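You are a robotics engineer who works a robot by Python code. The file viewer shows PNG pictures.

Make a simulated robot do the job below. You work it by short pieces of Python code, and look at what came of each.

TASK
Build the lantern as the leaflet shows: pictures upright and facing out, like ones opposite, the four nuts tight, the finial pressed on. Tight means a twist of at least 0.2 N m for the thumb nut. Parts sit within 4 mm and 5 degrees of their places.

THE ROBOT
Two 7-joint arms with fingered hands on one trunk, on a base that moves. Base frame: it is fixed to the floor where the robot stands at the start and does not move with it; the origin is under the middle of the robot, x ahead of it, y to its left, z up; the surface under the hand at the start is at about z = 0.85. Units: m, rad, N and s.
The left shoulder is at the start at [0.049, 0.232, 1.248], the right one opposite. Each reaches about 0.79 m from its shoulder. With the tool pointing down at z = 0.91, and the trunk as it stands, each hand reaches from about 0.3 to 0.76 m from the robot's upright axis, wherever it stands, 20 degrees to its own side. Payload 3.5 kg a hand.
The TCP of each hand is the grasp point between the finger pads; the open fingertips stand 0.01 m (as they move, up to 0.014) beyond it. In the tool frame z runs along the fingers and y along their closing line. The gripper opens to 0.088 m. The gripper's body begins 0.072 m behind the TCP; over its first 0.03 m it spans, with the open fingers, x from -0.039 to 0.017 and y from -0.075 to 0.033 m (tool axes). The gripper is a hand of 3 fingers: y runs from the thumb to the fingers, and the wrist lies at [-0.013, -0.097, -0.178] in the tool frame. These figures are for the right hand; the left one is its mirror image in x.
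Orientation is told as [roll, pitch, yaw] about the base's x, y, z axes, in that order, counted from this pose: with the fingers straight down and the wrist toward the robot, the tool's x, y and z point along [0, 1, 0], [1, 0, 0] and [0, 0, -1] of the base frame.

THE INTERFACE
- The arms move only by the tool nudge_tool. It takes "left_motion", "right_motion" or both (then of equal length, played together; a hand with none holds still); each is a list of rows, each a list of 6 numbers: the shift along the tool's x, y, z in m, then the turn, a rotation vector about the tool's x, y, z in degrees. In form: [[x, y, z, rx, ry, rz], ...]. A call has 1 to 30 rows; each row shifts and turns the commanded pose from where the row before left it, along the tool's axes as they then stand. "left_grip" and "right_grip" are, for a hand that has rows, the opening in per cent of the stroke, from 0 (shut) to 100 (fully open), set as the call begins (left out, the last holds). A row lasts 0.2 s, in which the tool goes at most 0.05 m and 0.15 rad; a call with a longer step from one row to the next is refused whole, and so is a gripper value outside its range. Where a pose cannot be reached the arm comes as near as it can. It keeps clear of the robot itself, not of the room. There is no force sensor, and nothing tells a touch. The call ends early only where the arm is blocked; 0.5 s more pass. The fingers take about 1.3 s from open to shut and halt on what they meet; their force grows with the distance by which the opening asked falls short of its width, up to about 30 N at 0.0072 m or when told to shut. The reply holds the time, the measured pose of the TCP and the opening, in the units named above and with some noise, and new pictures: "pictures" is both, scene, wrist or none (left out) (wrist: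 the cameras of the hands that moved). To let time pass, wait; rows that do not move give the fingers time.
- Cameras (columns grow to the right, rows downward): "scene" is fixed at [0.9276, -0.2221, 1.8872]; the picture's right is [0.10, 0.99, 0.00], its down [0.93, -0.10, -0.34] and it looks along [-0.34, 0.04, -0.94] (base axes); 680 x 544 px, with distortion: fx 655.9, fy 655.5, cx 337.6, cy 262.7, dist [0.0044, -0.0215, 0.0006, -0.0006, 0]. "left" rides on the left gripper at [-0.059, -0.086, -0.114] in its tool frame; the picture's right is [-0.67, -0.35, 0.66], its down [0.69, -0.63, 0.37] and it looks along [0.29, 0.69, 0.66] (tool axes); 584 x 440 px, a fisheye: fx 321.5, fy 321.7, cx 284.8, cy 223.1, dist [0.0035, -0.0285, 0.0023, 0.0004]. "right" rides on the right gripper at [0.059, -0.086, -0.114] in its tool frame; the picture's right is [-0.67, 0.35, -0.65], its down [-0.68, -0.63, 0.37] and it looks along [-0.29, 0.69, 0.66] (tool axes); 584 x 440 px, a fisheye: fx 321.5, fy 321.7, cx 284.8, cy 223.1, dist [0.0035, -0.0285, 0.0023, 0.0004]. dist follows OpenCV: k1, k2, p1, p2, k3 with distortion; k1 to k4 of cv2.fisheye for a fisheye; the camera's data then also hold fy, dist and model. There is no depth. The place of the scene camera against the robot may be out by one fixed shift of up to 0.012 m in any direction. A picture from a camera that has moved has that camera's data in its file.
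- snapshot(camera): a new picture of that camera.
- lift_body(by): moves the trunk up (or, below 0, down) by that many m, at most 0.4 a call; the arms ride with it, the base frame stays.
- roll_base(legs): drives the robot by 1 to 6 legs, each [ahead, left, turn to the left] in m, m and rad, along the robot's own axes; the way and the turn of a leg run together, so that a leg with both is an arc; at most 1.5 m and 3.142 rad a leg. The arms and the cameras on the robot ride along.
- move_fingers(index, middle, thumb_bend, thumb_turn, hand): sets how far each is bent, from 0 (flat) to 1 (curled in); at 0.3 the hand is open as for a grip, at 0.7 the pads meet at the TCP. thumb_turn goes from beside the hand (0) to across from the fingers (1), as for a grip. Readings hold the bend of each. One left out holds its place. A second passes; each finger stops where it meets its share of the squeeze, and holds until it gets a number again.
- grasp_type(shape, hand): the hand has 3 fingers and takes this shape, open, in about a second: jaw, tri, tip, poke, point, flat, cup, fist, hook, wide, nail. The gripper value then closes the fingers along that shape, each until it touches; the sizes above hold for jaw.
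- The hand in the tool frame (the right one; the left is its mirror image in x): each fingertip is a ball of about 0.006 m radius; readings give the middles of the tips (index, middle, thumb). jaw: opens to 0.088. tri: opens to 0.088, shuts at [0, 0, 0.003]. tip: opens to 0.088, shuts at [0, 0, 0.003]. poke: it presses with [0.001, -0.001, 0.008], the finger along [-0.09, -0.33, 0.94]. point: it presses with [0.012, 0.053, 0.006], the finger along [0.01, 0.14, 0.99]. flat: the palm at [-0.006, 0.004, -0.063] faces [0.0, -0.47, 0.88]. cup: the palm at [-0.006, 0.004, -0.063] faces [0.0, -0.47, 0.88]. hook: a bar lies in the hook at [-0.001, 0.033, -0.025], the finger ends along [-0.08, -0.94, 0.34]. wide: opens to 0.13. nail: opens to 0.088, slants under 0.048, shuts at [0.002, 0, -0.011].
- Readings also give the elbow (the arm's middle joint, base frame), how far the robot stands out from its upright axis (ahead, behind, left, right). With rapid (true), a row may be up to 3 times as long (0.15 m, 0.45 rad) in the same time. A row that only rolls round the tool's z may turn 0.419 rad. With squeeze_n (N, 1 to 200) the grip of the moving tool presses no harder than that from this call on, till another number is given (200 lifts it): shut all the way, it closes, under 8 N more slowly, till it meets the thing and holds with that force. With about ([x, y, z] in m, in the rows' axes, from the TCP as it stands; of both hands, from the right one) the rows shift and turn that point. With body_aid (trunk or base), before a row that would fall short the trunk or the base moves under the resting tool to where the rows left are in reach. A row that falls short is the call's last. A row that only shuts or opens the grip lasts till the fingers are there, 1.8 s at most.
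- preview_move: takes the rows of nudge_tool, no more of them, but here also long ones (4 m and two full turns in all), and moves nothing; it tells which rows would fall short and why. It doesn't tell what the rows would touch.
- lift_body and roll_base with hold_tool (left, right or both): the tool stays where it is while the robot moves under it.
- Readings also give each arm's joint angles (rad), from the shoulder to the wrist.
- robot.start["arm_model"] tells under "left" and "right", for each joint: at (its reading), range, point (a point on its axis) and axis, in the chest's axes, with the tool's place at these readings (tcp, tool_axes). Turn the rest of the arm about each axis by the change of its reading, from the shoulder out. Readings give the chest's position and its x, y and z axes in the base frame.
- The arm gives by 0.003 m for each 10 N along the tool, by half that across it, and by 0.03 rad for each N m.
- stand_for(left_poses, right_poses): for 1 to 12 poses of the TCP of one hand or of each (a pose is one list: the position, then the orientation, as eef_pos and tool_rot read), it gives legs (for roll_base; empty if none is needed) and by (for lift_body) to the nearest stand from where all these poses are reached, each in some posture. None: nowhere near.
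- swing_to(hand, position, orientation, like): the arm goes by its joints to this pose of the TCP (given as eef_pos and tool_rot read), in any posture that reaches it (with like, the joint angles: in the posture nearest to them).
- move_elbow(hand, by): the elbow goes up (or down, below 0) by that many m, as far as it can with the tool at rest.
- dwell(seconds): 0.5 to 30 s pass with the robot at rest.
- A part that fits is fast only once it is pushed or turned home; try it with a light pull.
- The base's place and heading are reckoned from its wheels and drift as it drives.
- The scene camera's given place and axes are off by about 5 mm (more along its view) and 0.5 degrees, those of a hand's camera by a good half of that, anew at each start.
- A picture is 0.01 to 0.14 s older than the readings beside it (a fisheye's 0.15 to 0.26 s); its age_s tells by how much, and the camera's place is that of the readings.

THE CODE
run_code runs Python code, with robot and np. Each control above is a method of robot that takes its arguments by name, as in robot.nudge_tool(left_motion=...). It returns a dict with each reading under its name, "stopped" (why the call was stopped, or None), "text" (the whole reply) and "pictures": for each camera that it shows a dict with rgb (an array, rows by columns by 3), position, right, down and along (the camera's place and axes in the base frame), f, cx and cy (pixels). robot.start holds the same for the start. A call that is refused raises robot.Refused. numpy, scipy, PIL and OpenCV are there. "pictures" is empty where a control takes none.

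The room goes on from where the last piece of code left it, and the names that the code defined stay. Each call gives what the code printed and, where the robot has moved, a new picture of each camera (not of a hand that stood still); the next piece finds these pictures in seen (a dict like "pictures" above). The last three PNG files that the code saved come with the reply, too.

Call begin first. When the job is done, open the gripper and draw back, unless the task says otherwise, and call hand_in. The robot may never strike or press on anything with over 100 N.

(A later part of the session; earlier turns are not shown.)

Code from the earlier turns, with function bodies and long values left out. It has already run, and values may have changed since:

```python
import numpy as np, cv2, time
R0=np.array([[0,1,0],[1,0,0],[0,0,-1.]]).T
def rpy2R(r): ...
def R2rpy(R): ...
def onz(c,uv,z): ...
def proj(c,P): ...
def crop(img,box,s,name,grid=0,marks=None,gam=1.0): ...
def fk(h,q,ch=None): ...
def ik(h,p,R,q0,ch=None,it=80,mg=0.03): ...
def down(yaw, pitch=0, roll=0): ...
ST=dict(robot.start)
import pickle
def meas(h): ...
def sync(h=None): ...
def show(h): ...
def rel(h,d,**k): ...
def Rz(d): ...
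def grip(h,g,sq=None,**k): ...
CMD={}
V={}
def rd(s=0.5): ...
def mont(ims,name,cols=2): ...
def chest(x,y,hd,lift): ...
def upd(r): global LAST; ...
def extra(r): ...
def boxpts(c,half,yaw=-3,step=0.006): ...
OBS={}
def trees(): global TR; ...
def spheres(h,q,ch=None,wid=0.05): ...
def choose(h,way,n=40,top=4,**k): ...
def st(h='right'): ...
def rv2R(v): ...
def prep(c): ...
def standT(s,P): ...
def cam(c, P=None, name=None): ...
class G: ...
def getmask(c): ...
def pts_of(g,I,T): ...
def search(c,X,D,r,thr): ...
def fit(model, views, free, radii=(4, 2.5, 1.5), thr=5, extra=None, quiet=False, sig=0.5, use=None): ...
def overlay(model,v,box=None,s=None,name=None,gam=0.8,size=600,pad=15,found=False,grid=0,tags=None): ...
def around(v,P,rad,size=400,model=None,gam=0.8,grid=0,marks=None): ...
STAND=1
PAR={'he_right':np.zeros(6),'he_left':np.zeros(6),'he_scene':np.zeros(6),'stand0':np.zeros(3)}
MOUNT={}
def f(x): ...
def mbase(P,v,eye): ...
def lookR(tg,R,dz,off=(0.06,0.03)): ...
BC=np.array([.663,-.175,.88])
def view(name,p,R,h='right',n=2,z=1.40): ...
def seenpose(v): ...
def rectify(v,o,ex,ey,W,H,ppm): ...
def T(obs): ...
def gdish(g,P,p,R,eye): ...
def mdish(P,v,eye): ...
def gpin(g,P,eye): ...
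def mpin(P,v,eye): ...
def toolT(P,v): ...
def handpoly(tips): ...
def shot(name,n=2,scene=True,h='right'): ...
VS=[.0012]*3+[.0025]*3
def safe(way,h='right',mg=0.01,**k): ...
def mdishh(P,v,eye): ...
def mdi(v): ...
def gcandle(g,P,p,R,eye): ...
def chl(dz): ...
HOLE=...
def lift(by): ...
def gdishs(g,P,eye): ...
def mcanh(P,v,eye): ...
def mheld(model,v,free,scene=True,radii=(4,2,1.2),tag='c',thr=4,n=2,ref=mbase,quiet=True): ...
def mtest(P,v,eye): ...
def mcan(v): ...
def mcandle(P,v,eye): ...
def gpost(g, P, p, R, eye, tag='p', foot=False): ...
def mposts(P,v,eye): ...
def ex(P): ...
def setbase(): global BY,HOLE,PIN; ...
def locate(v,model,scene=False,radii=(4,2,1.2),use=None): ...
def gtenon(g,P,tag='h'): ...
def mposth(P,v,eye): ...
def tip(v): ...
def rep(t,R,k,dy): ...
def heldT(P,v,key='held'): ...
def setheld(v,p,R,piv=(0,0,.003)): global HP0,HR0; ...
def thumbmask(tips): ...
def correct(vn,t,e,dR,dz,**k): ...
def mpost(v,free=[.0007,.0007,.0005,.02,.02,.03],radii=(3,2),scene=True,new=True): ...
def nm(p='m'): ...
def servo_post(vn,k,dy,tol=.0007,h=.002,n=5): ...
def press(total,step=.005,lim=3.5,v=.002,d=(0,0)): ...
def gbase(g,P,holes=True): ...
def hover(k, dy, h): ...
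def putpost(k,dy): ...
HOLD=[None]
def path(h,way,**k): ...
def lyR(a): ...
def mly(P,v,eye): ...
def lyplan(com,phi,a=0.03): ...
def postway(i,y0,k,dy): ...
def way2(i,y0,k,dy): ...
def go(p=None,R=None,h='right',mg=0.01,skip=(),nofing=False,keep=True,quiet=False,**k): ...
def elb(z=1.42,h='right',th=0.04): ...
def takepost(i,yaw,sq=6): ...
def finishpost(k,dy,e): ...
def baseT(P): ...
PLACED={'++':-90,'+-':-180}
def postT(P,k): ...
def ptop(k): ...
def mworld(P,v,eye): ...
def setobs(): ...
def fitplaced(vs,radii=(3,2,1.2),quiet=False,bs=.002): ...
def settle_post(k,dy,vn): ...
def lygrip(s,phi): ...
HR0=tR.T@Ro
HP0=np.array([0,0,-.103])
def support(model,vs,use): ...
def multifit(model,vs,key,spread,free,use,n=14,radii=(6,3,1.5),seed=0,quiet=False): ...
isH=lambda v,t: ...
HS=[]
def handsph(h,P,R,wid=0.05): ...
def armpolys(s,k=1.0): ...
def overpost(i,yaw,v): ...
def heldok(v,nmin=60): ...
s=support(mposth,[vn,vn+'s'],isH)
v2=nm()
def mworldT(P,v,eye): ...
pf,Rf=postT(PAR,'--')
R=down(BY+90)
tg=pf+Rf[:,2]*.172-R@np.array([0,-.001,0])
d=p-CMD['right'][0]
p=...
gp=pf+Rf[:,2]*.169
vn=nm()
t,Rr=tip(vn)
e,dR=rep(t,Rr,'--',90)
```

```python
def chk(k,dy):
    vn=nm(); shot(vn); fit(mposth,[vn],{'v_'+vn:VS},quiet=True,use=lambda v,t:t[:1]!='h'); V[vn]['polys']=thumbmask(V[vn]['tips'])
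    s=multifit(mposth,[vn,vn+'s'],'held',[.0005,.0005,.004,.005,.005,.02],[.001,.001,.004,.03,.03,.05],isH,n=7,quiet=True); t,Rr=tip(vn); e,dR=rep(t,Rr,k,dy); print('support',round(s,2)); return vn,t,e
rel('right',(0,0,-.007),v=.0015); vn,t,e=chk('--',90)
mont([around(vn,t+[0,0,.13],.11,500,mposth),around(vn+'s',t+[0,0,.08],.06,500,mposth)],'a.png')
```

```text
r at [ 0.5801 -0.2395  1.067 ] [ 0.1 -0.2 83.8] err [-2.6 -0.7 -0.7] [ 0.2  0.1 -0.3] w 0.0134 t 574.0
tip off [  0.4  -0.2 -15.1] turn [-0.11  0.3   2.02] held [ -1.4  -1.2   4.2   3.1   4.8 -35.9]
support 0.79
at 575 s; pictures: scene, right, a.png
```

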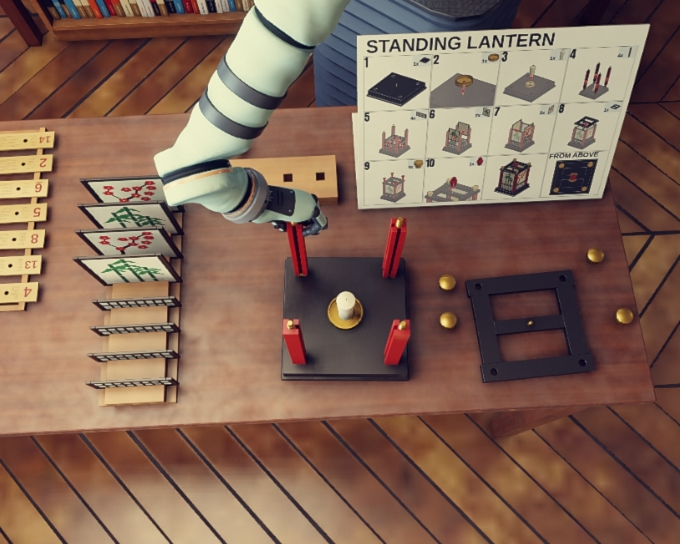

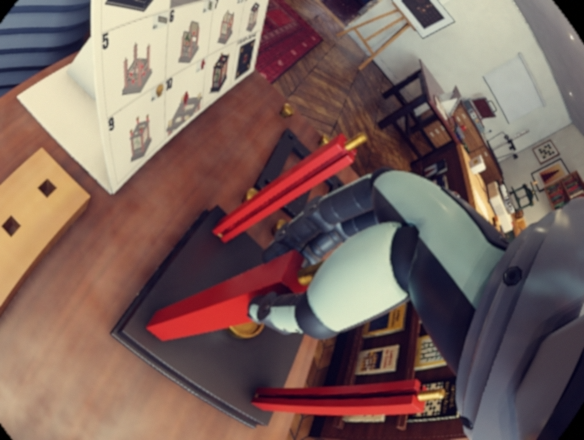

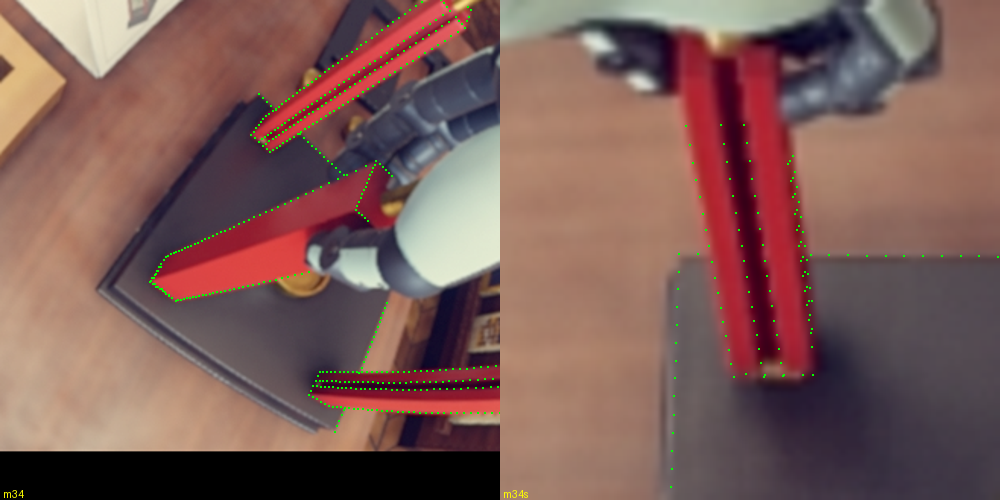

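```python
rel('right',(-.0005,0,-.0095),v=.0015); vn,t,e=chk('--',90); assert e[2]<-.0215
HOLD[0]=None; settle_post('--',90,vn)
go((.56,-.30,1.16),down(55),grip=100); shot('q7'); go((.64,-.32,1.15),down(95)); shot('q8'); fitplaced(['q7','q8','q7s','q8s'])
mont([around(v,BC+[0,0,.11],.16,550,mworld) for v in('q8','q7s')],'a.png')
```

```text
r at [ 0.5788 -0.2397  1.0599] [ 0.1 -0.2 83.8] err [-3.4 -0.9  1.7] [ 0.2  0.  -0.3] w 0.0143 t 576.1
tip off [  0.4  -0.6 -23. ] turn [-0.32 -0.24  2.09] held [ -1.2  -1.3   3.3   2.9  -5.1 -37.7]
support 0.78
give [-4.1 -0.3  2. ]
r at [ 0.5789 -0.2396  1.0581] [ 0.1 -0.1 83.8] err [-3.7 -0.2 -0.1] [ 0.1  0.1 -0.3] w 0.043 t 579.3
r at [ 0.5807 -0.2379  1.1173] [ 0.1 -0.1 83.8] err [-1.9  1.5 -0.9] [ 0.1  0.1 -0.3] w 0.0441 t 581.0
r at [ 0.557  -0.2989  1.1607] [ 0.1  0.  55. ] err [-3.   1.1  0.7] w 0.0819 q [2.5 1.3 1.6 1.6 0.7 1.8 0.1] elz 1.47 (0.136, 'upper', 'leaf')
r at [ 0.6366 -0.3189  1.1493] [ 0.2  0.  94.7] err [-3.4  1.1 -0.7] w 0.0819 q [ 2.6  1.7  2.   0.8 -0.1  2.2 -0. ] elz 1.39 (0.134, 'upper', 'leaf')
base [ 656.956  -178.6693] -5.7
++ foot [0.5 0.1 0.9] top [-0.2  0.4  0.9] yaw 1.0
+- foot [0.3 0.2 0.1] top [-0.7 -0.1  0.1] yaw 0.5
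-+ foot [ 0.3 -0.5  1.5] top [-0.4  0.   1.5] yaw 1.1
-- foot [ 0.1 -0.2  0.7] top [-0.6  0.3  0.7] yaw -0.7
at 586 s; pictures: scene, right, a.png
```

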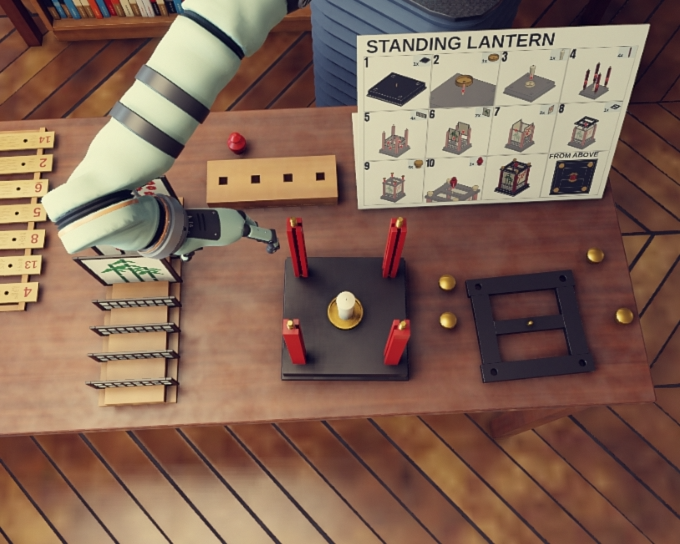

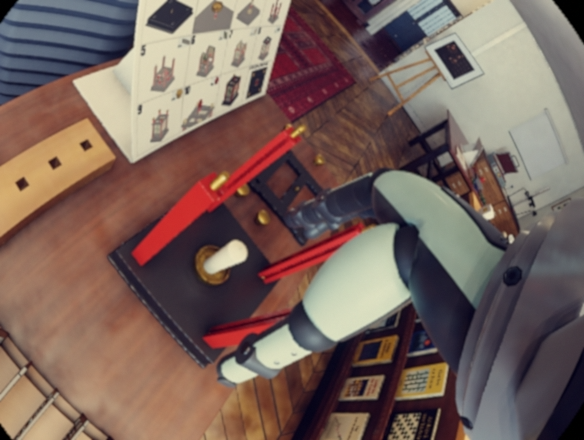

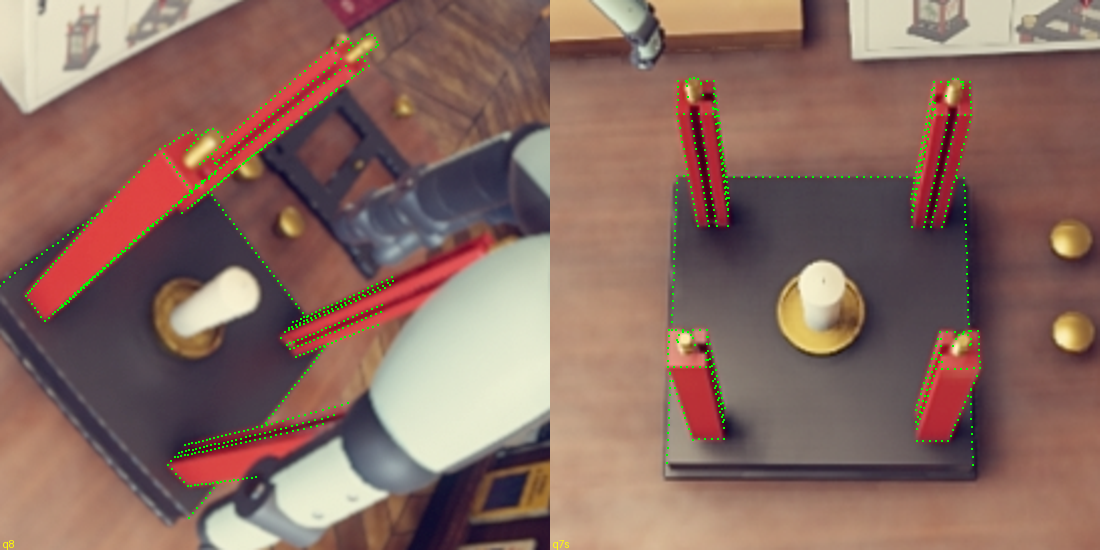

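```python
pickle.dump((PAR,MOUNT,PLACED),open('par.pkl','wb'))
mont([crop(V['f1'],(0,0,330,400),2.2,None,grid=20,gam=.7),crop(V['s0'],(65,170,195,410),3.67,None,grid=20,gam=.7)],'a.png')
```

```text
at 586 s; pictures: a.png
```

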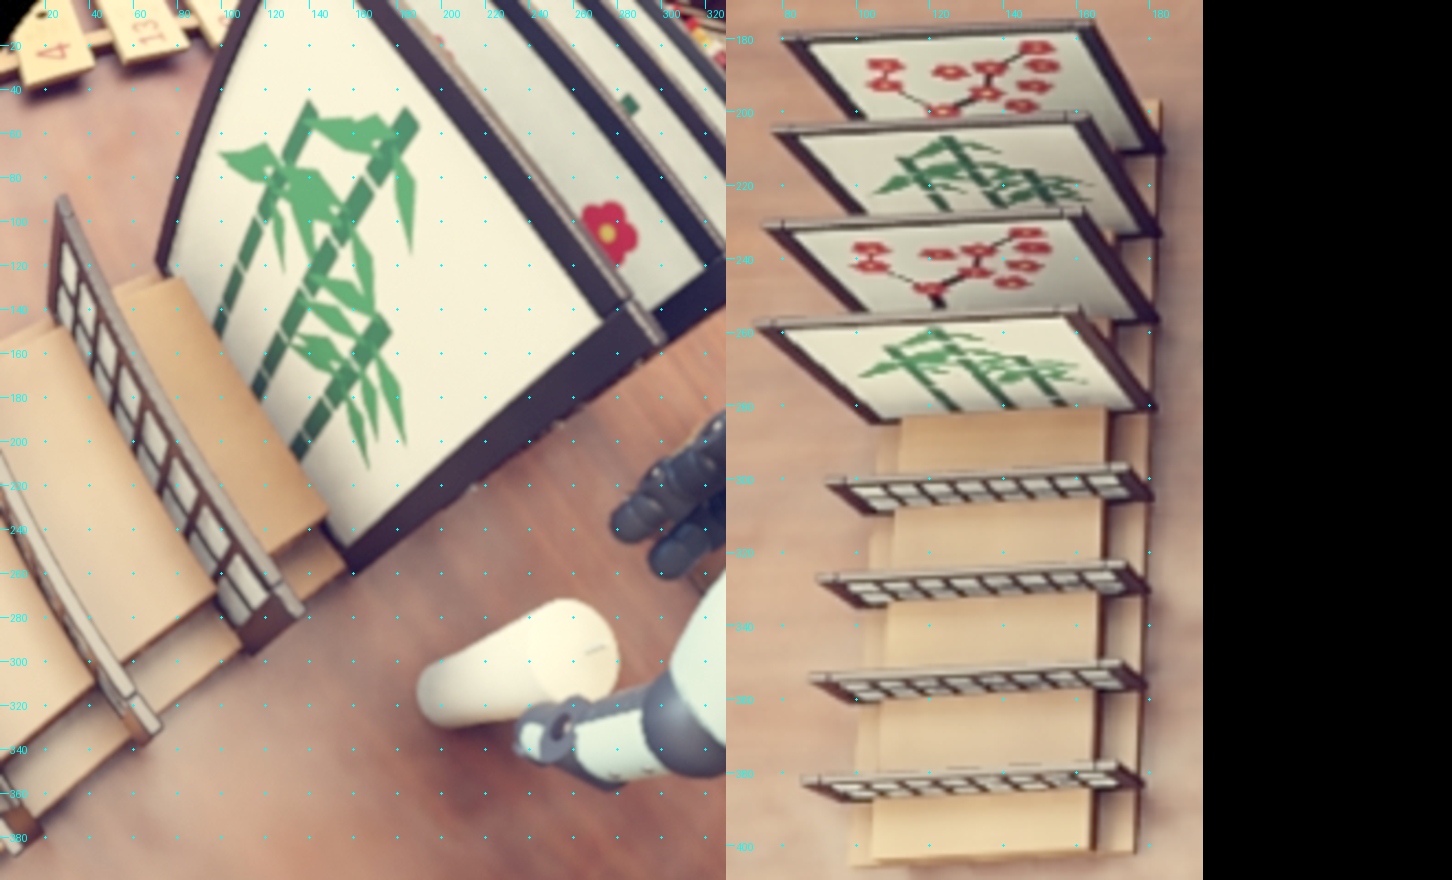

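```python
for o in ([('f1',(136,278)),('s0',(173.5,296.5))],[('f1',(28,89)),('s0',(92,301))],[('f1',(113,296)),('s0',(181,305.5))],[('f1',(301,153)),('s0',(161,254))],[('f1',(157,261)),('s0',(182,281.5))],[('f1',(148,232)),('s0',(168,281.5))]): print(T(o))
def gpanel(g,P,p,R,kind,tag='n'):
    # p: middle of the bottom edge; x: the picture's side, y: along the width
    hw,ht,Hl,Hp,sw,rw=P['nd']; H=Hl if kind=='L' else Hp; g.at(p,R); g.occ((0,0,H/2),(ht+.0005,hw,H/2))
    g.box((0,0,H/2),(ht,hw,H/2),tag+'o',occ=False,sil=True)
    for s in(-1,1):
        n=(s,0,0)
        if kind=='P':
            for k in(-1,1): g.seg((s*ht*.6,k*(hw-sw),rw),(s*ht*.6,k*(hw-sw),H-rw),n,tag=tag+'i')
            for z in(rw,H-rw): g.seg((s*ht*.6,-(hw-sw),z),(s*ht*.6,hw-sw,z),n,tag=tag+'i')
    return g
RACK={'L%d'%i:'L' for i in range(4)}; RACK.update({'N%d'%i:'P' for i in range(4)})
def rackT(P,k):
    x=P['k'+k]; return x[:3],rv2R([0,0,x[3]])@rv2R([0,x[4],0])
def grack(g,P):
    r=P['prack']; g.at(r[:3],rv2R([0,0,r[3]])); 
    for i in range(-4,5): g.occ((i*r[4],0,r[5]/2),(r[4]/2-.003,.0475,r[5]/2))
    for k in RACK: gpanel(g,P,*rackT(P,k),RACK[k],tag=k[0].lower()+k[1] if 0 else 'k'+k)
    return g
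def mrack(P,v,eye): return grack(G(),P)
print(onz(cam('s0'),[(173.5,296.5),(172.3,323.5),(171,350),(170,377.5),(92,301),(89.5,327.3),(87.5,354.5),(85.5,382)],.905))
print(onz(cam('s0'),[(161,254),(162.5,227),(163,201),(164,175.5),(72.5,258.5),(75,231),(77.5,205),(80,179.5)],.995))
```

```text
(array([ 0.6117, -0.4412,  0.9072]), array([0.0004, 0.0004]))
(array([ 0.6064, -0.5672,  0.9069]), array([0.0001, 0.0001]))
(array([ 0.611 , -0.4421,  0.8524]), array([0.0009, 0.0009]))
(array([ 0.5735, -0.4388,  0.9953]), array([0.0005, 0.0005]))
(array([ 0.5668, -0.4412,  0.8448]), array([0.0006, 0.0006]))
(array([ 0.5736, -0.4582,  0.8732]), array([0.0004, 0.0004]))
[[ 0.6105 -0.4419  0.905 ]
 [ 0.6537 -0.4441  0.905 ]
 [ 0.6949 -0.4464  0.905 ]
 [ 0.7365 -0.4482  0.905 ]
 [ 0.6059 -0.5678  0.905 ]
 [ 0.6478 -0.5703  0.905 ]
 [ 0.6899 -0.5719  0.905 ]
 [ 0.7314 -0.5735  0.905 ]]
[[ 0.5735 -0.4383  0.995 ]
 [ 0.5313 -0.436   0.995 ]
 [ 0.4892 -0.4351  0.995 ]
 [ 0.4468 -0.4334  0.995 ]
 [ 0.5685 -0.5654  0.995 ]
 [ 0.5256 -0.5636  0.995 ]
 [ 0.4838 -0.5616  0.995 ]
 [ 0.4416 -0.5595  0.995 ]]
at 586 s; pictures: none, as the robot has not moved
```

```python
PAR['nd']=np.array([.064,.002,.05,.14,.011,.007]); ry=np.radians(-2.7); u=np.array([np.cos(ry),np.sin(ry),0])
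for i in range(4):
    PAR['kL%d'%i]=np.r_[np.array([.6085,-.5048,.8555])+u*.042*i,ry,0]; PAR['kN%d'%i]=np.r_[np.array([.6085,-.5048,.8555])-u*.042*(i+1),ry,.028]
PAR['prack']=np.r_[np.array([.6085,-.5048,.8555])-u*.021,ry,.042,.02]
vs=['e2','e3','e4','e5','f1','f2','s0']
for v in('f1','f2'): V[v]['polys']=handpoly(V[v]['tips'])+[[(180,330),(190,295),(260,262),(320,262),(320,340)]]
fr={'k'+k:[.002,.002,.001,.015,.03] for k in RACK}; fr['nd']=[.001,.0005,.002,.002,.002,.002]; fr.update({'v_'+v:[.0008]*3+[.002]*3 for v in vs[:-1]})
fit(lambda P,v,e:grack(gbase(G(),dict(P,base=np.array([.6626,-.1755,.8854,-.0436]))),P),vs,fr,radii=(3,2,1.2),quiet=True)
print(PAR['nd']*1000); [print(k,(PAR['k'+k]*1000).round(1)) for k in RACK]
def setrackobs():
    for k in list(OBS):
        if k[:3] in('pan','lat') or k[0]=='k': del OBS[k]
    for k in RACK:
        p,R=rackT(PAR,k); H=.05 if RACK[k]=='L' else .14; OBS['k'+k]=boxpts(np.array([0,0,H/2]),(.002,.064,H/2),0,.005)@R.T+p
    trees()
setrackobs(); overlay(mrack,'f1',(0,0,330,400),size=700).save('a.png')
def standx(y,hd,mg=0.02): return 0.255+0.053*(y-.03)-.22-mg
SIDE={'+x':0,'+y':90,'-x':180,'-y':-90}
def sidep(s): return PAR['base'][:3]+Rz(BY+SIDE[s])@np.array([.07,0,0])
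tests=[((.734,-.511,.9),-2.5),((.65,-.507,.9),177.5),((.525,-.5,.99),-2.5),((.44,-.497,.99),177.5),(sidep('+x')+[0,0,.33],BY),(sidep('+x')+[0,0,.07],BY),(sidep('+y')+[0,0,.33],BY+90),(sidep('+y')+[0,0,.07],BY+90),(sidep('-x')+[0,0,.05],BY),(sidep('-y')+[0,0,.05],BY+90)]
def bestA(p,R,ch):
    b=-1
    for q0 in([2.4,1.2,2.0,1.6,.6,1.4,.2],[2.0,.9,2.0,1.6,1.4,1.4,.8],[2.3,1.2,2.1,1.3,-.4,1.7,-1.]):
        q,e=ik('right',np.array(p),R,q0,ch,50,mg=.15)
        if e<1e-3 and abs(q[5])<2.35: b=max(b,fk('right',q,ch)[2][3][2])
    return round(float(b),2)
for y in(-.12,-.2,-.28):
  for hd in(35,45,55):
    for lf in(0,-.06):
        ch=chest(standx(y,hd),y,hd,lf); print(y,hd,lf,[bestA(p,down(a),ch) for p,a in tests])
```

```text
[ 64.3701   1.2559  47.6271 138.8432  11.       7.    ]
L0 [ 609.6 -504.1  857.9  -44.6  -24.3]
L1 [ 651.3 -506.8  855.5  -45.1  -19.4]
L2 [ 693.2 -507.6  854.6  -39.9   -3.2]
L3 [ 736.  -510.   855.1  -39.4  -20.6]
N0 [ 566.7 -502.4  856.1  -43.5   23.3]
N1 [ 524.8 -500.6  856.2  -42.4   22.6]
N2 [ 482.4 -498.8  856.2  -43.9   23.6]
N3 [ 439.9 -497.3  856.2  -47.1   24.2]
-0.12 35 0 [1.19, -1.0, 1.41, 1.37, 1.35, 1.27, 1.43, 1.26, -1.0, 1.25]
-0.12 35 -0.06 [1.19, -1.0, 1.37, 1.39, 1.31, 1.25, 1.39, 1.24, 1.23, 1.25]
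-0.12 45 0 [1.17, -1.0, 1.4, 1.41, 1.36, 1.28, 1.46, 1.27, 1.24, 1.26]
-0.12 45 -0.06 [1.19, -1.0, 1.37, 1.39, 1.32, 1.28, 1.41, 1.26, 1.25, 1.27]
-0.12 55 0 [1.27, -1.0, 1.38, 1.39, 1.37, 1.29, 1.47, 1.29, 1.24, 1.33]
-0.12 55 -0.06 [1.26, -1.0, 1.35, 1.37, 1.32, 1.31, 1.42, 1.3, 1.28, 1.32]
-0.2 35 0 [1.21, -1.0, 1.41, 1.35, 1.34, 1.25, 1.4, 1.24, -1.0, 1.24]
-0.2 35 -0.06 [1.2, -1.0, 1.38, 1.38, 1.3, 1.23, 1.36, 1.22, -1.0, 1.24]
-0.2 45 0 [1.2, -1.0, 1.41, 1.42, 1.35, 1.27, 1.44, 1.26, -1.0, 1.26]
-0.2 45 -0.06 [1.21, 1.15, 1.38, 1.4, 1.3, 1.26, 1.39, 1.24, 1.23, 1.26]
-0.2 55 0 [1.3, -1.0, 1.4, 1.42, 1.36, 1.28, 1.46, 1.28, 1.24, 1.26]
-0.2 55 -0.06 [1.29, 1.14, 1.37, 1.4, 1.31, 1.29, 1.41, 1.28, 1.25, 1.29]
-0.28 35 0 [1.22, -1.0, 1.34, 1.33, 1.33, -1.0, 1.36, 1.22, -1.0, 1.24]
-0.28 35 -0.06 [1.21, -1.0, -1.0, 1.35, 1.29, 1.11, 1.31, 1.21, -1.0, 1.22]
-0.28 45 0 [1.22, 1.17, -1.0, 1.37, 1.33, 1.25, 1.41, 1.24, -1.0, 1.25]
-0.28 45 -0.06 [1.22, 1.16, -1.0, 1.41, 1.29, 1.23, 1.36, 1.23, -1.0, 1.24]
-0.28 55 0 [1.2, 1.17, -1.0, 1.43, 1.34, 1.27, 1.44, 1.26, 1.24, 1.26]
-0.28 55 -0.06 [1.24, 1.17, -1.0, 1.41, 1.3, 1.26, 1.39, 1.26, 1.23, 1.27]
at 586 s; pictures: a.png
```

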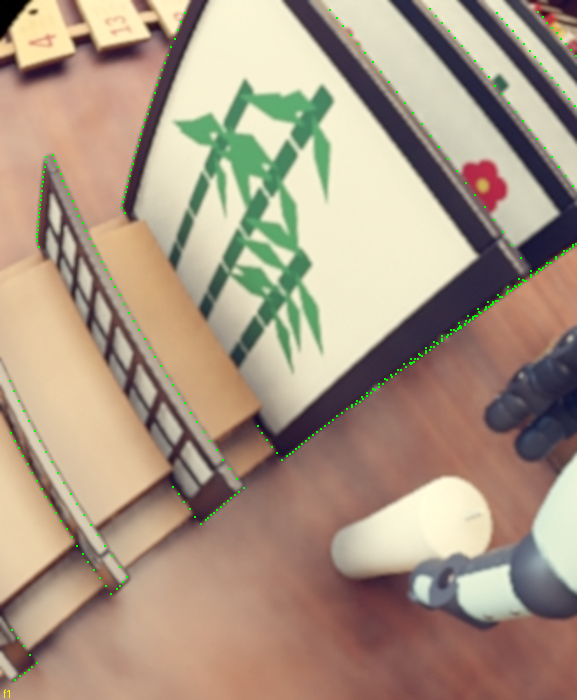

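```python
PLAN={'L3':(-2.5,'+x',0),'L2':(-2.5,'+y',90),'L1':(177.5,'-x',0),'L0':(177.5,'-y',90),'N0':(-2.5,'+x',0),'N2':(177.5,'-x',0),'N1':(-2.5,'+y',90),'N3':(177.5,'-y',90)}
def panway(k,low=None):
    y0,s,y1=PLAN[k]; y1+=BY; H=.05 if k[0]=='L' else .14; p=PAR['k'+k][:3]+[0,0,H-.007]; zt=1.10+H; d=sidep(s).copy(); d[2]=zt
    lo=d.copy(); lo[2]=low or (.955 if k[0]=='L' else 1.07); m=np.array([.63,-.37,zt])
    return [(np.r_[p[:2],1.12],down(y0)),(p,down(y0)),(np.r_[p[:2],zt-.02],down(y0)),(m,down((y0+y1)/2)),(d,down(y1)),(lo,down(y1))]
ch=chest(.002,-.21,55,-.05); gone=[]
for k in PLAN:
    gone.append('k'+k); print(k); choose('right',panway(k),45,2,ch=ch,wid=.015,skip=gone)
```

```text
L3
0.37 [ 2.51  1.2   1.82  1.42 -1.65 -0.91 -0.97] [ 0.45 -0.33  1.4 ] {'mm': 0.08, 'm6': 0.94, 'n6': 0.36, 'cl': (0.014, 'thumb', 'kL2'), 'ez': 1.29, 'qend': array([ 2.  ,  0.48,  2.47,  1.71, -1.15, -0.47, -0.89])}
0.17 [2.89 1.27 1.83 1.41 0.62 0.64 2.  ] [ 0.42 -0.38  1.42] {'mm': 0.03, 'm6': 0.85, 'n6': 0.15, 'cl': (0.014, 'thumb', 'kL2'), 'ez': 1.29, 'qend': array([2.03, 0.52, 2.51, 1.71, 1.76, 0.42, 1.99])}
L2
0.36 [2.02 1.04 1.7  1.63 1.32 1.46 1.33] [ 0.49 -0.25  1.33] {'mm': 0.06, 'm6': 1.73, 'n6': 1.11, 'cl': (0.013, 'thumb', 'kL1'), 'ez': 1.24, 'qend': array([1.97, 0.63, 2.5 , 1.55, 1.24, 1.48, 0.47])}
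0.29 [ 2.65  1.12  1.74  1.63 -1.63 -0.84 -1.14] [ 0.42 -0.32  1.42] {'mm': 0.03, 'm6': 1.43, 'n6': 0.43, 'cl': (0.013, 'thumb', 'kL1'), 'ez': 1.3, 'qend': array([ 1.99,  0.66,  2.54,  1.54, -1.09, -1.43, -1.84])}
L1
-1.21 [ 1.96  1.41  2.15  0.68 -1.54 -2.77 -2.56] [ 0.5  -0.35  1.3 ] {'mm': 0.03, 'm6': 2.83, 'n6': 0.86, 'cl': (0.01, 'fing', 'kL0'), 'ez': 1.14, 'qend': array([ 1.99, -0.08,  2.34,  2.25, -0.67, -0.86, -0.82])}
-3.0 [ 1.98  1.41  2.17  0.68 -0.84  2.76 -1.81] [ 0.5  -0.36  1.3 ] {'mm': 0.03, 'm6': 2.83, 'n6': 2.21, 'cl': (-0.056, 'upper', 'leaf'), 'ez': 0.9, 'qend': array([0.35, 0.25, 0.52, 2.24, 1.59, 2.81, 2.3 ])}
L0
-1.31 [ 0.48  2.22 -1.19  1.08 -1.83  2.73 -1.13] [ 0.42 -0.47  1.33] {'mm': 0.03, 'm6': 2.83, 'n6': 0.75, 'cl': (-0.005, 'fing', 'kN0'), 'ez': 1.24, 'qend': array([ 1.04,  2.05, -1.61,  1.69, -0.59,  0.75,  1.62])}
-1.65 [ 2.32  1.3   2.03  1.07 -0.64  2.29 -1.44] [ 0.48 -0.34  1.36] {'mm': 0.03, 'm6': 2.83, 'n6': 1.81, 'cl': (-0.011, 'fore', 'P--'), 'ez': 1.13, 'qend': array([ 1.4 ,  0.49,  1.92,  1.68,  0.93,  2.83, -0.44])}
N0
0.26 [ 2.94  0.9   1.51  2.11 -1.57 -0.75 -1.55] [ 0.34 -0.33  1.48] {'mm': 0.03, 'm6': 1.12, 'n6': 0.68, 'cl': (0.01, 'thumb', 'kN1'), 'ez': 1.34, 'qend': array([ 2.16,  0.4 ,  2.23,  1.71, -1.51, -0.7 , -0.45])}
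0.26 [2.94 0.9  1.51 2.11 1.18 0.75 1.2 ] [ 0.34 -0.33  1.48] {'mm': 0.03, 'm6': 1.3, 'n6': 0.68, 'cl': (0.01, 'thumb', 'kN1'), 'ez': 1.29, 'qend': array([1.99, 0.29, 2.03, 1.72, 1.38, 0.98, 2.24])}
N2
-2.79 [ 1.6   0.92  1.61  1.76 -0.13  2.33 -2.39] [ 0.51 -0.22  1.24] {'mm': 0.03, 'm6': 2.83, 'n6': 2.27, 'cl': (-0.055, 'upper', 'leaf'), 'ez': 1.0, 'qend': array([0.96, 0.06, 0.84, 2.25, 0.95, 2.83, 1.57])}
-2.79 [ 1.44  0.91  1.58  1.76 -0.21  2.53 -2.66] [ 0.52 -0.23  1.2 ] {'mm': 0.03, 'm6': 2.83, 'n6': 2.53, 'cl': (-0.055, 'upper', 'leaf'), 'ez': 1.0, 'qend': array([0.96, 0.06, 0.84, 2.25, 0.95, 2.83, 1.57])}
N1
1.01 [2.09 0.95 1.45 2.23 1.16 1.79 0.71] [ 0.47 -0.23  1.36] {'mm': 0.21, 'm6': 2.14, 'n6': 1.62, 'cl': (0.044, 'fing', 'P++'), 'ez': 1.31, 'qend': array([2.04, 0.47, 2.14, 1.55, 1.09, 1.92, 0.47])}
0.86 [ 2.94  0.84  1.41  2.24 -1.51 -0.82 -1.66] [ 0.33 -0.32  1.49] {'mm': 0.03, 'm6': 1.55, 'n6': 0.79, 'cl': (0.044, 'fing', 'P++'), 'ez': 1.39, 'qend': array([ 2.36,  0.8 ,  2.54,  1.54, -1.56, -1.29, -1.64])}
N3
-0.41 [ 2.04  0.9   1.64  1.93 -0.11  1.85 -1.9 ] [ 0.47 -0.21  1.34] {'mm': 0.03, 'm6': 2.83, 'n6': 1.56, 'cl': (0.044, 'fing', 'P+-'), 'ez': 1.24, 'qend': array([ 1.73,  0.6 ,  1.82,  1.67,  0.63,  2.78, -0.4 ])}
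-0.41 [ 2.3   0.92  1.66  1.93 -0.21  1.72 -1.61] [ 0.44 -0.23  1.39] {'mm': 0.03, 'm6': 2.83, 'n6': 1.34, 'cl': (0.044, 'fing', 'P+-'), 'ez': 1.24, 'qend': array([ 1.73,  0.6 ,  1.82,  1.67,  0.63,  2.78, -0.4 ])}
at 586 s; pictures: none, as the robot has not moved
```

```python
def rollto(x,y,hd):
    global STAND
    x0,y0,h0=ST['robot x, y, heading']; Q,t=standT(STAND,PAR); tg=Q.T@(np.array([x,y,0])-t); d=rv2R([0,0,-h0])@(tg-[x0,y0,0]); dh=np.radians(hd)-h0-PAR.get('stand%s'%STAND,[0,0,0])[2]
    legs=[[float(d[0]),float(d[1]),0.]]+([[0,0,float(dh)]] if abs(dh)>.01 else [])
    r=upd(robot.roll_base(legs=legs)); print(r['stopped'],extra(r),ST['robot x, y, heading']); rd(); sync()
    PAR['stand%d'%(STAND+1)]=np.array(PAR.get('stand%s'%STAND,np.zeros(3))).copy(); STAND+=1
for v in V.values(): prep(v)
go((.60,-.2,1.19),down(60)); rollto(.002,-.20,55); st()
def mall(P,v,eye): return grack(mworld(P,v,eye),P)
go((.57,-.33,1.17),down(40)); shot('t1'); go((.6,-.27,1.17),down(0)); shot('t2'); 
fit(mworld,['t1','t2'],{'stand2':[.005,.005,.01],'v_t1':[.0008]*3+[.002]*3,'v_t2':[.0008]*3+[.002]*3},radii=(8,5,3,1.5)); print(support(mworld,['t1','t2'],lambda v,t:True))
mont([around(v,BC+[0,0,.11],.16,450,mworld) for v in('t1','t2')],'a.png')
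```

```text
r at [ 0.5964 -0.2002  1.1907] [ 0.2  0.3 60. ] err [-3.6 -0.2  0.7] w 0.0819 q [2.5 1.1 1.8 1.8 0.7 1.7 0.3] elz 1.51 (0.135, 'upper', 'leaf')
None {} [-0.0013, -0.2035, 0.957]
   q [2.5  1.05 1.77 1.75 0.69 1.7  0.29] elbow [ 0.42 -0.29  1.5 ] clear (0.16, 'fing', 'P--')
r at [ 0.5706 -0.3287  1.1708] [ 0.1 -0.2 40.1] err [0.6 1.3 0.8] w 0.0819 q [2.3 0.7 1.8 2.2 1.2 1.6 0.5] elz 1.49 (0.162, 'palm', 'P--')
r at [ 0.5993 -0.269   1.1709] [ 0.  -0.4 -0.3] err [-0.7  1.   0.9] w 0.0819 q [2.  0.2 1.8 2.3 1.5 1.4 1.5] elz 1.37 (0.143, 'palm', 'P--')
stand2 [ 1.6  3.4 -2.6] +- [0.6 0.6 1.5]
v_t1 [ 0.4  0.3 -1.3  0.2  0.3  0.2] 
v_t2 [-0.4 -0.2  0.8  1.4 -0.9 -0.5] 
{'t1': (734, 0.22), 't2': (893, 0.32)}
0.7557004863420903
at 597 s; pictures: scene, right, left, a.png
```

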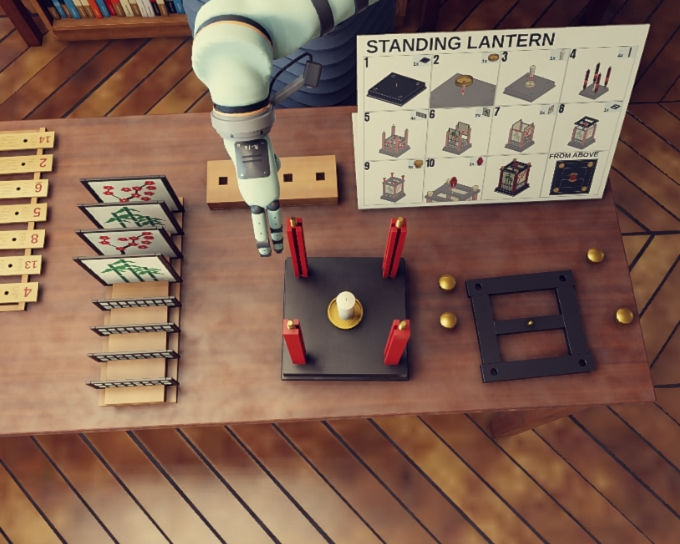

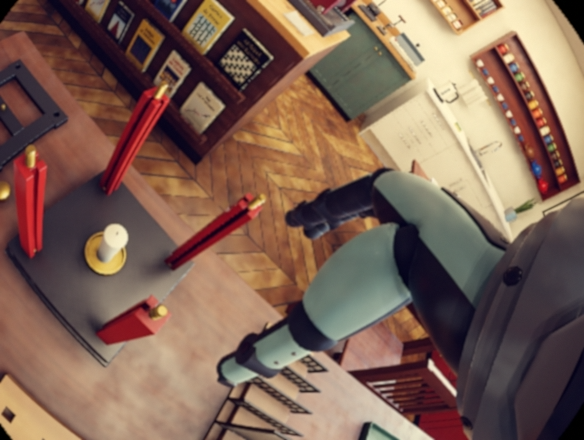

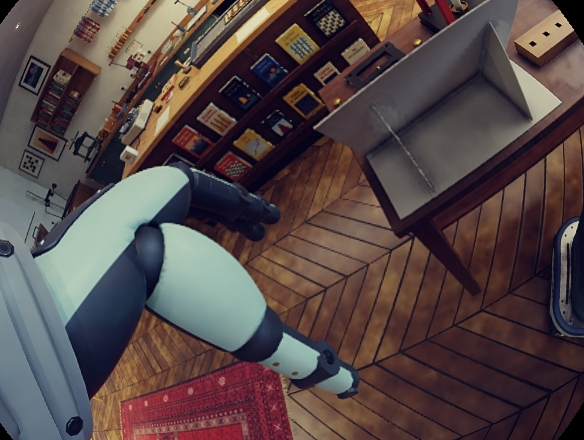

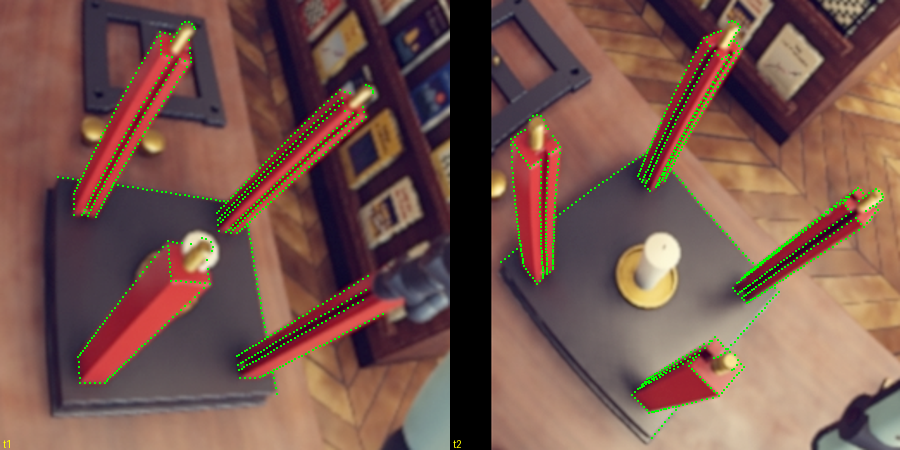

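```python
def upd(r):
    global LAST; LAST=r
    for k in list(ST):
        if 'out of reach' in k or 'allow' in k: del ST[k]
    for k,v in r.items():
        if k not in('pictures','text'): ST[k]=v
    if 'right_eef_pos' in r:
        Q,t=standT(STAND,PAR)
        for k in('left_eef_pos','right_eef_pos','left_elbow','right_elbow','chest position'): ST[k]=(Q@np.array(r[k])+t).round(4).tolist()
        for h in('left','right'): ST[h+'_tool_rot']=R2rpy(Q@rpy2R(r[h+'_tool_rot'])).tolist()
        ST['chest axes']=(np.array(r['chest axes'])@Q.T).tolist()
    return r
def armpolys(s,k=1.0):
    c=cam(s); out=[]
    for h in('right','left'):
        q=np.array(ST[h+'_joint angles']); L=spheres(h,q,wid=ST[h+'_grip_width']); dp=meas(h)[0]-fk(h,q)[0]
        for p,r,nm_ in L:
            if nm_=='held': continue
            p=p+dp; z=(p-c['position'])@c['along']
            if z<.1: continue
            uv=proj(c,p); rr=(r*k-.001)*c['f']/z
            if np.abs(uv).max()<1500: out.append([uv+rr*np.array([np.cos(a),np.sin(a)]) for a in np.linspace(0,2*np.pi,12,endpoint=False)])
    return out
def swing(h,p,R,like):
    Q,t=standT(STAND,PAR); r=upd(robot.swing_to(hand=h,position=[float(x) for x in Q.T@(np.array(p)-t)],orientation=[float(x) for x in R2rpy(Q.T@R)],like=[float(x) for x in like]))
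    CMD[h]=(np.array(p,float),R); show(h); print(r['stopped'],extra(r),ST[h+'_joint angles'],ST[h+'_elbow'])
Q,t=standT(STAND,PAR); CMD['right']=(Q@CMD['right'][0]+t,Q@CMD['right'][1]); rd(); sync('left')
def gpanel(g,P,p,R,kind,tag='n'):
    hw,ht,Hl,Hp,sw,rw=P['nd']; H=Hl if kind=='L' else Hp; g.at(p,R); g.occ((0,0,H/2),(.0007,hw,H/2))
    g.box((0,0,H/2),(ht,hw,H/2),tag+'o',occ=False,sil=True)
    if kind=='P':
        for s in(-1,1):
            for k in(-1,1): g.seg((s*ht*.7,k*(hw-sw),rw),(s*ht*.7,k*(hw-sw),H-rw),(s,0,0),tag=tag+'i')
            for z in(rw,H-rw): g.seg((s*ht*.7,-(hw-sw),z),(s*ht*.7,hw-sw,z),(s,0,0),tag=tag+'i')
    return g
PAR['nd']=np.array([.064,.0018,.05,.14,.011,.007])
for k in RACK: PAR['k'+k][2]=.8555
go((.66,-.42,1.15),down(-2.5)); lift(-.06); go((.72,-.56,1.0),down(-2.5),grip=100); shot('t3',3,scene=False)
go((.72,-.57,.95),down(25)); shot('t4',3,scene=False); go((.70,-.53,.95),down(-30)); shot('t5',3,scene=False)
vs=['t3','t4','t5','f1','e3','s0']
fr={'k'+k:[.002,.002,.0005,.015,.03] for k in RACK}; fr['nd']=[.001,.0005,.002,.002,.002,.002]; fr.update({'v_'+v:VS for v in vs[:-1]})
fit(mrack,vs,fr,radii=(3,2,1.2),quiet=True); print(PAR['nd']*1000); [print(k,(PAR['k'+k]*1000).round(1)) for k in RACK]; print({v:(PAR['v_'+v]*1000).round(1) for v in vs[:3]})
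mont([overlay(mrack,v,(40,130,340,400),size=600,gam=.6) for v in('t4','t5')],'a.png')
```

```text
r at [ 0.6618 -0.4181  1.151 ] [ 0.1 -0.2 -2.5] err [1.8 1.9 1. ] w 0.0819 q [1.9 0.7 1.8 2.  1.5 1.5 1.3] elz 1.38 (9, '', '')
lift None {} [-0.0, -0.1991, 1.1986]
r at [ 0.7225 -0.5616  1.0004] [ 0.2  0.  -2.4] err [ 2.5 -1.6  0.4] w 0.0819 q [2.5 1.6 2.  1.3 1.2 0.7 1.4] elz 1.35 (0.117, 'wrist', 'kN0')
r at [ 0.7201 -0.57    0.9493] [ 0.2 -0.2 25.1] err [ 0.1  0.  -0.7] w 0.0819 q [2.6 1.9 2.1 1.  0.8 1.  1.1] elz 1.28 (0.064, 'cam', 'kN0')
r at [ 0.7028 -0.531   0.9496] [  0.2  -0.1 -30.4] err [ 2.8 -1.  -0.4] w 0.0819 q [2.4 1.5 2.2 1.6 2.2 0.2 1. ] elz 1.36 (0.063, 'wrist', 'kN0')
[ 64.1688   1.6413  50.3637 138.5384   8.4689   6.6851]
L0 [ 608.7 -504.5  855.7  -45.5   -6.3]
L1 [ 650.7 -506.4  855.8  -45.    -0.5]
L2 [ 693.  -508.3  855.7  -42.7    1.6]
L3 [ 735.5 -510.1  855.4  -41.4   -7.2]
N0 [ 566.2 -502.6  855.5  -46.3   26.9]
N1 [ 524.2 -500.8  855.5  -44.6   25. ]
N2 [ 481.9 -498.8  855.5  -45.1   26.3]
N3 [ 439.6 -497.1  855.6  -45.5   25.7]
{'t3': array([-0.2, -1.2, -0.8, -1.4, -1.1, -0.4]), 't4': array([ 0.8,  0.3, -0.1, -1. ,  2. ,  1. ]), 't5': array([-0.5, -0.7, -0.6, -0.6, -2. ,  1.9])}
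at 611 s; pictures: scene, right, left, a.png
```

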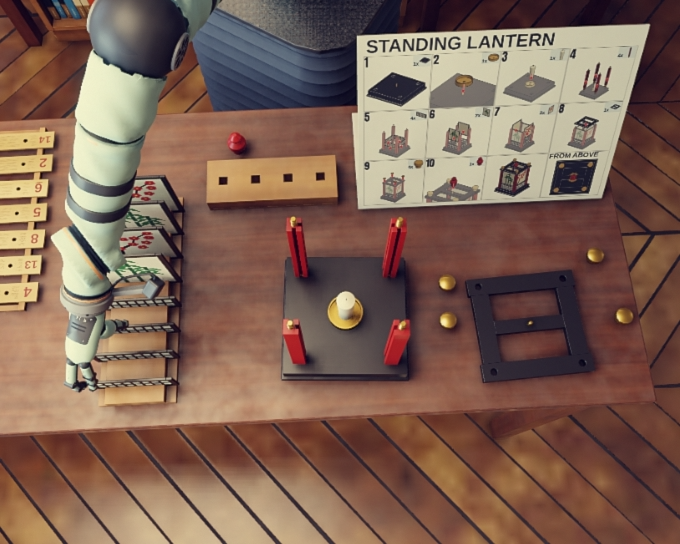

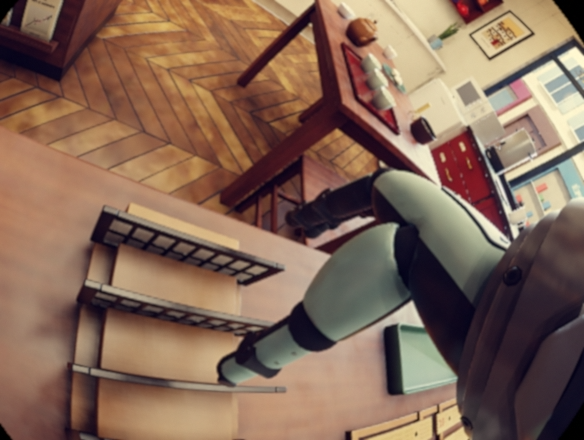

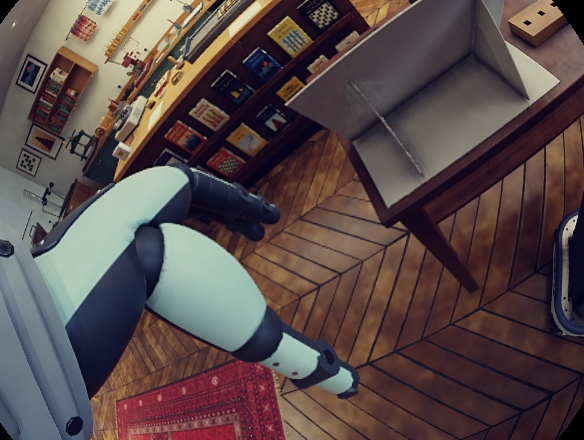

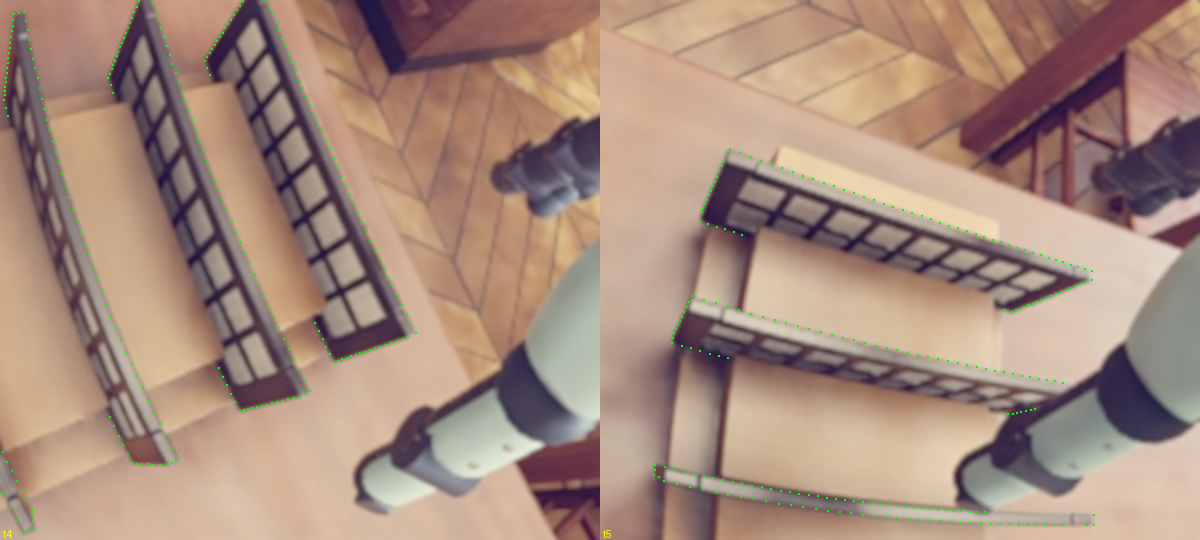

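```python
PAR['nd']=np.array([.064,.0018,.05,.139,.009,.007]); setrackobs()
KIND=['L']
def Hof(k): return PAR['nd'][2] if k=='L' else PAR['nd'][3]
def mpanh(P,v,eye):
    g=mworld(P,v,eye)
    for s,(k,z) in INS.items(): b,Rb=baseT(P); Rs=Rb@Rz(SIDE[s[:2]]); gpanel(g,P,b+Rs@np.array([.07,0,z]),Rs,k,tag='s')
    if NEAR[0]: grack(g,P)
    if HOLD[0] is not None: gpanel(g,P,*heldT(P,v),KIND[0],tag='h')
    return g
INS={}; NEAR=[True]
def takepan(k,yaw,sq=3,depth=.010,op=22,pitch=0,mg=.002,off=0):
    KIND[0]=RACK[k]; NEAR[0]=True; H=Hof(KIND[0]); pk,Rk=rackT(PAR,k); R=down(yaw,pitch); gp=pk+Rk@np.array([0,0,H-depth]); tg=gp-R@np.array([0,off,.003]); sk=('k'+k,)
    go(tg+[0,0,.035],R,grip=op,skip=sk,mg=mg); v=nm(); p,_=locate(v,mrack); d=p-CMD['right'][0]
    go(tg-d*.8,v=.006,skip=sk,mg=mg-.003); v=nm(); p,_=locate(v,mrack); print('off',((p-tg)*1000).round(1))
    for j in range(2):
        if np.abs(p-tg).max()<.0013: break
        rel('right',(tg-p)*.8,v=.002,quiet=True); p,_=locate(v,mrack); print('off',((p-tg)*1000).round(1))
    global HR0,HP0
    tp,tR=seenpose(v); HR0=tR.T@Rk; HP0=np.array([0,0,-(H-depth)]); PAR['held']=np.r_[tR.T@(gp-tp),0,0,0]
    grip('right',0,sq=sq); rd(1); print(ST['right_grip_width'],ST['right_fingertips'])
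    del RACK[k]; setrackobs(); HOLD[0]=-1; HS[:]=[]
def mpan(free=[.001,.001,.001,.04,.02,.03],spread=[.0005,.0005,.001,.02,.01,.015],n=5,scene=True,v=None):
    if v is None: v=nm(); shot(v,2,scene=scene)
    V[v]['polys']=handpoly(V[v]['tips']); fit(mpanh,[v],{'v_'+v:VS},quiet=True,use=lambda v,t:t[:1]!='h'); vs=[v]+[v+'s']*scene
    s=multifit(mpanh,vs,'held',spread,free,isH,n=n,radii=(4,2.5,1.5),quiet=True)
    fit(mpanh,vs,{'held':[.0005]*3+[.01]*3,'v_'+v:VS},radii=(1.2,),quiet=True,thr=4)
    p,R=heldT(PAR,v); return v,p,R,s
go((.7355,-.51,.97),down(-2.5),grip=22); takepan('L3',-2.5)
rel('right',(0,0,.008),v=.002); rd(2); print(ST['right_grip_width'],ST['right_fingertips']); v,p,R,s=mpan(); print(p,R2rpy(R@R0),s,PAR['held']*1000)
overlay(mpanh,v,(120,170,420,440),size=600,gam=.6).save('a.png')
```

```text
r at [ 0.7368 -0.5087  0.9707] [ 0.  -0.2 -2.5] err [1.3 1.3 0.7] w 0.0243 q [2.7 1.6 2.1 1.4 1.3 0.4 1.4] elz 1.35 (0.1, 'cam', 'kN0')
r at [ 0.7364 -0.5099  0.9324] [ 0.  -0.2 -2.8] err [ 1.2  0.2 -1. ] w 0.0185 q [2.7 1.7 2.2 1.4 1.4 0.3 1.2] elz 1.33 (0.073, 'cam', 'kN0')
m37 seen-cmd [ 1.8 -0.  -1.1] [ 0.01 -0.33 -0.03] fit 185 0.21
r at [ 0.735  -0.5107  0.9003] [-0.  -0.1 -2.8] err [ 1.2 -0.6  1. ] w 0.0185 q [2.7 1.8 2.2 1.3 1.4 0.2 1.1] elz 1.3 (0.054, 'fore', 'kN0')
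m38 seen-cmd [ 2.1 -0.4 -1. ] [-0.02 -0.29  0.05] fit 196 0.23
off [ 0.7 -0.4 -0.1]
r at [ 0.7351 -0.5107  0.9005] [ 0.  -0.2 -2.8] err [ 1.3 -0.6  1.2] [-0.  -0.2 -0.3] w 0.0002 t 617.3
0.0002 [[0.0079, 0.0048, 0.0041], [-0.0072, 0.0058, 0.0025], [0.0002, -0.0078, 0.0034]]
r at [ 0.7352 -0.5096  0.9095] [ 0.  -0.2 -2.8] err [1.4 0.5 2.2] [-0.  -0.2 -0.3] w 0.0002 t 619.4
0.0002 [[0.0079, 0.0048, 0.0041], [-0.0072, 0.0058, 0.0025], [0.0002, -0.0078, 0.0034]]
[ 0.7354 -0.5096  0.8645] [-0.0071  0.0012 -0.0347] 0.8959102843472273 [ 0.5913 -0.396   2.2764  8.787  -7.7851 -7.5988]
at 622 s; pictures: scene, right, a.png
```

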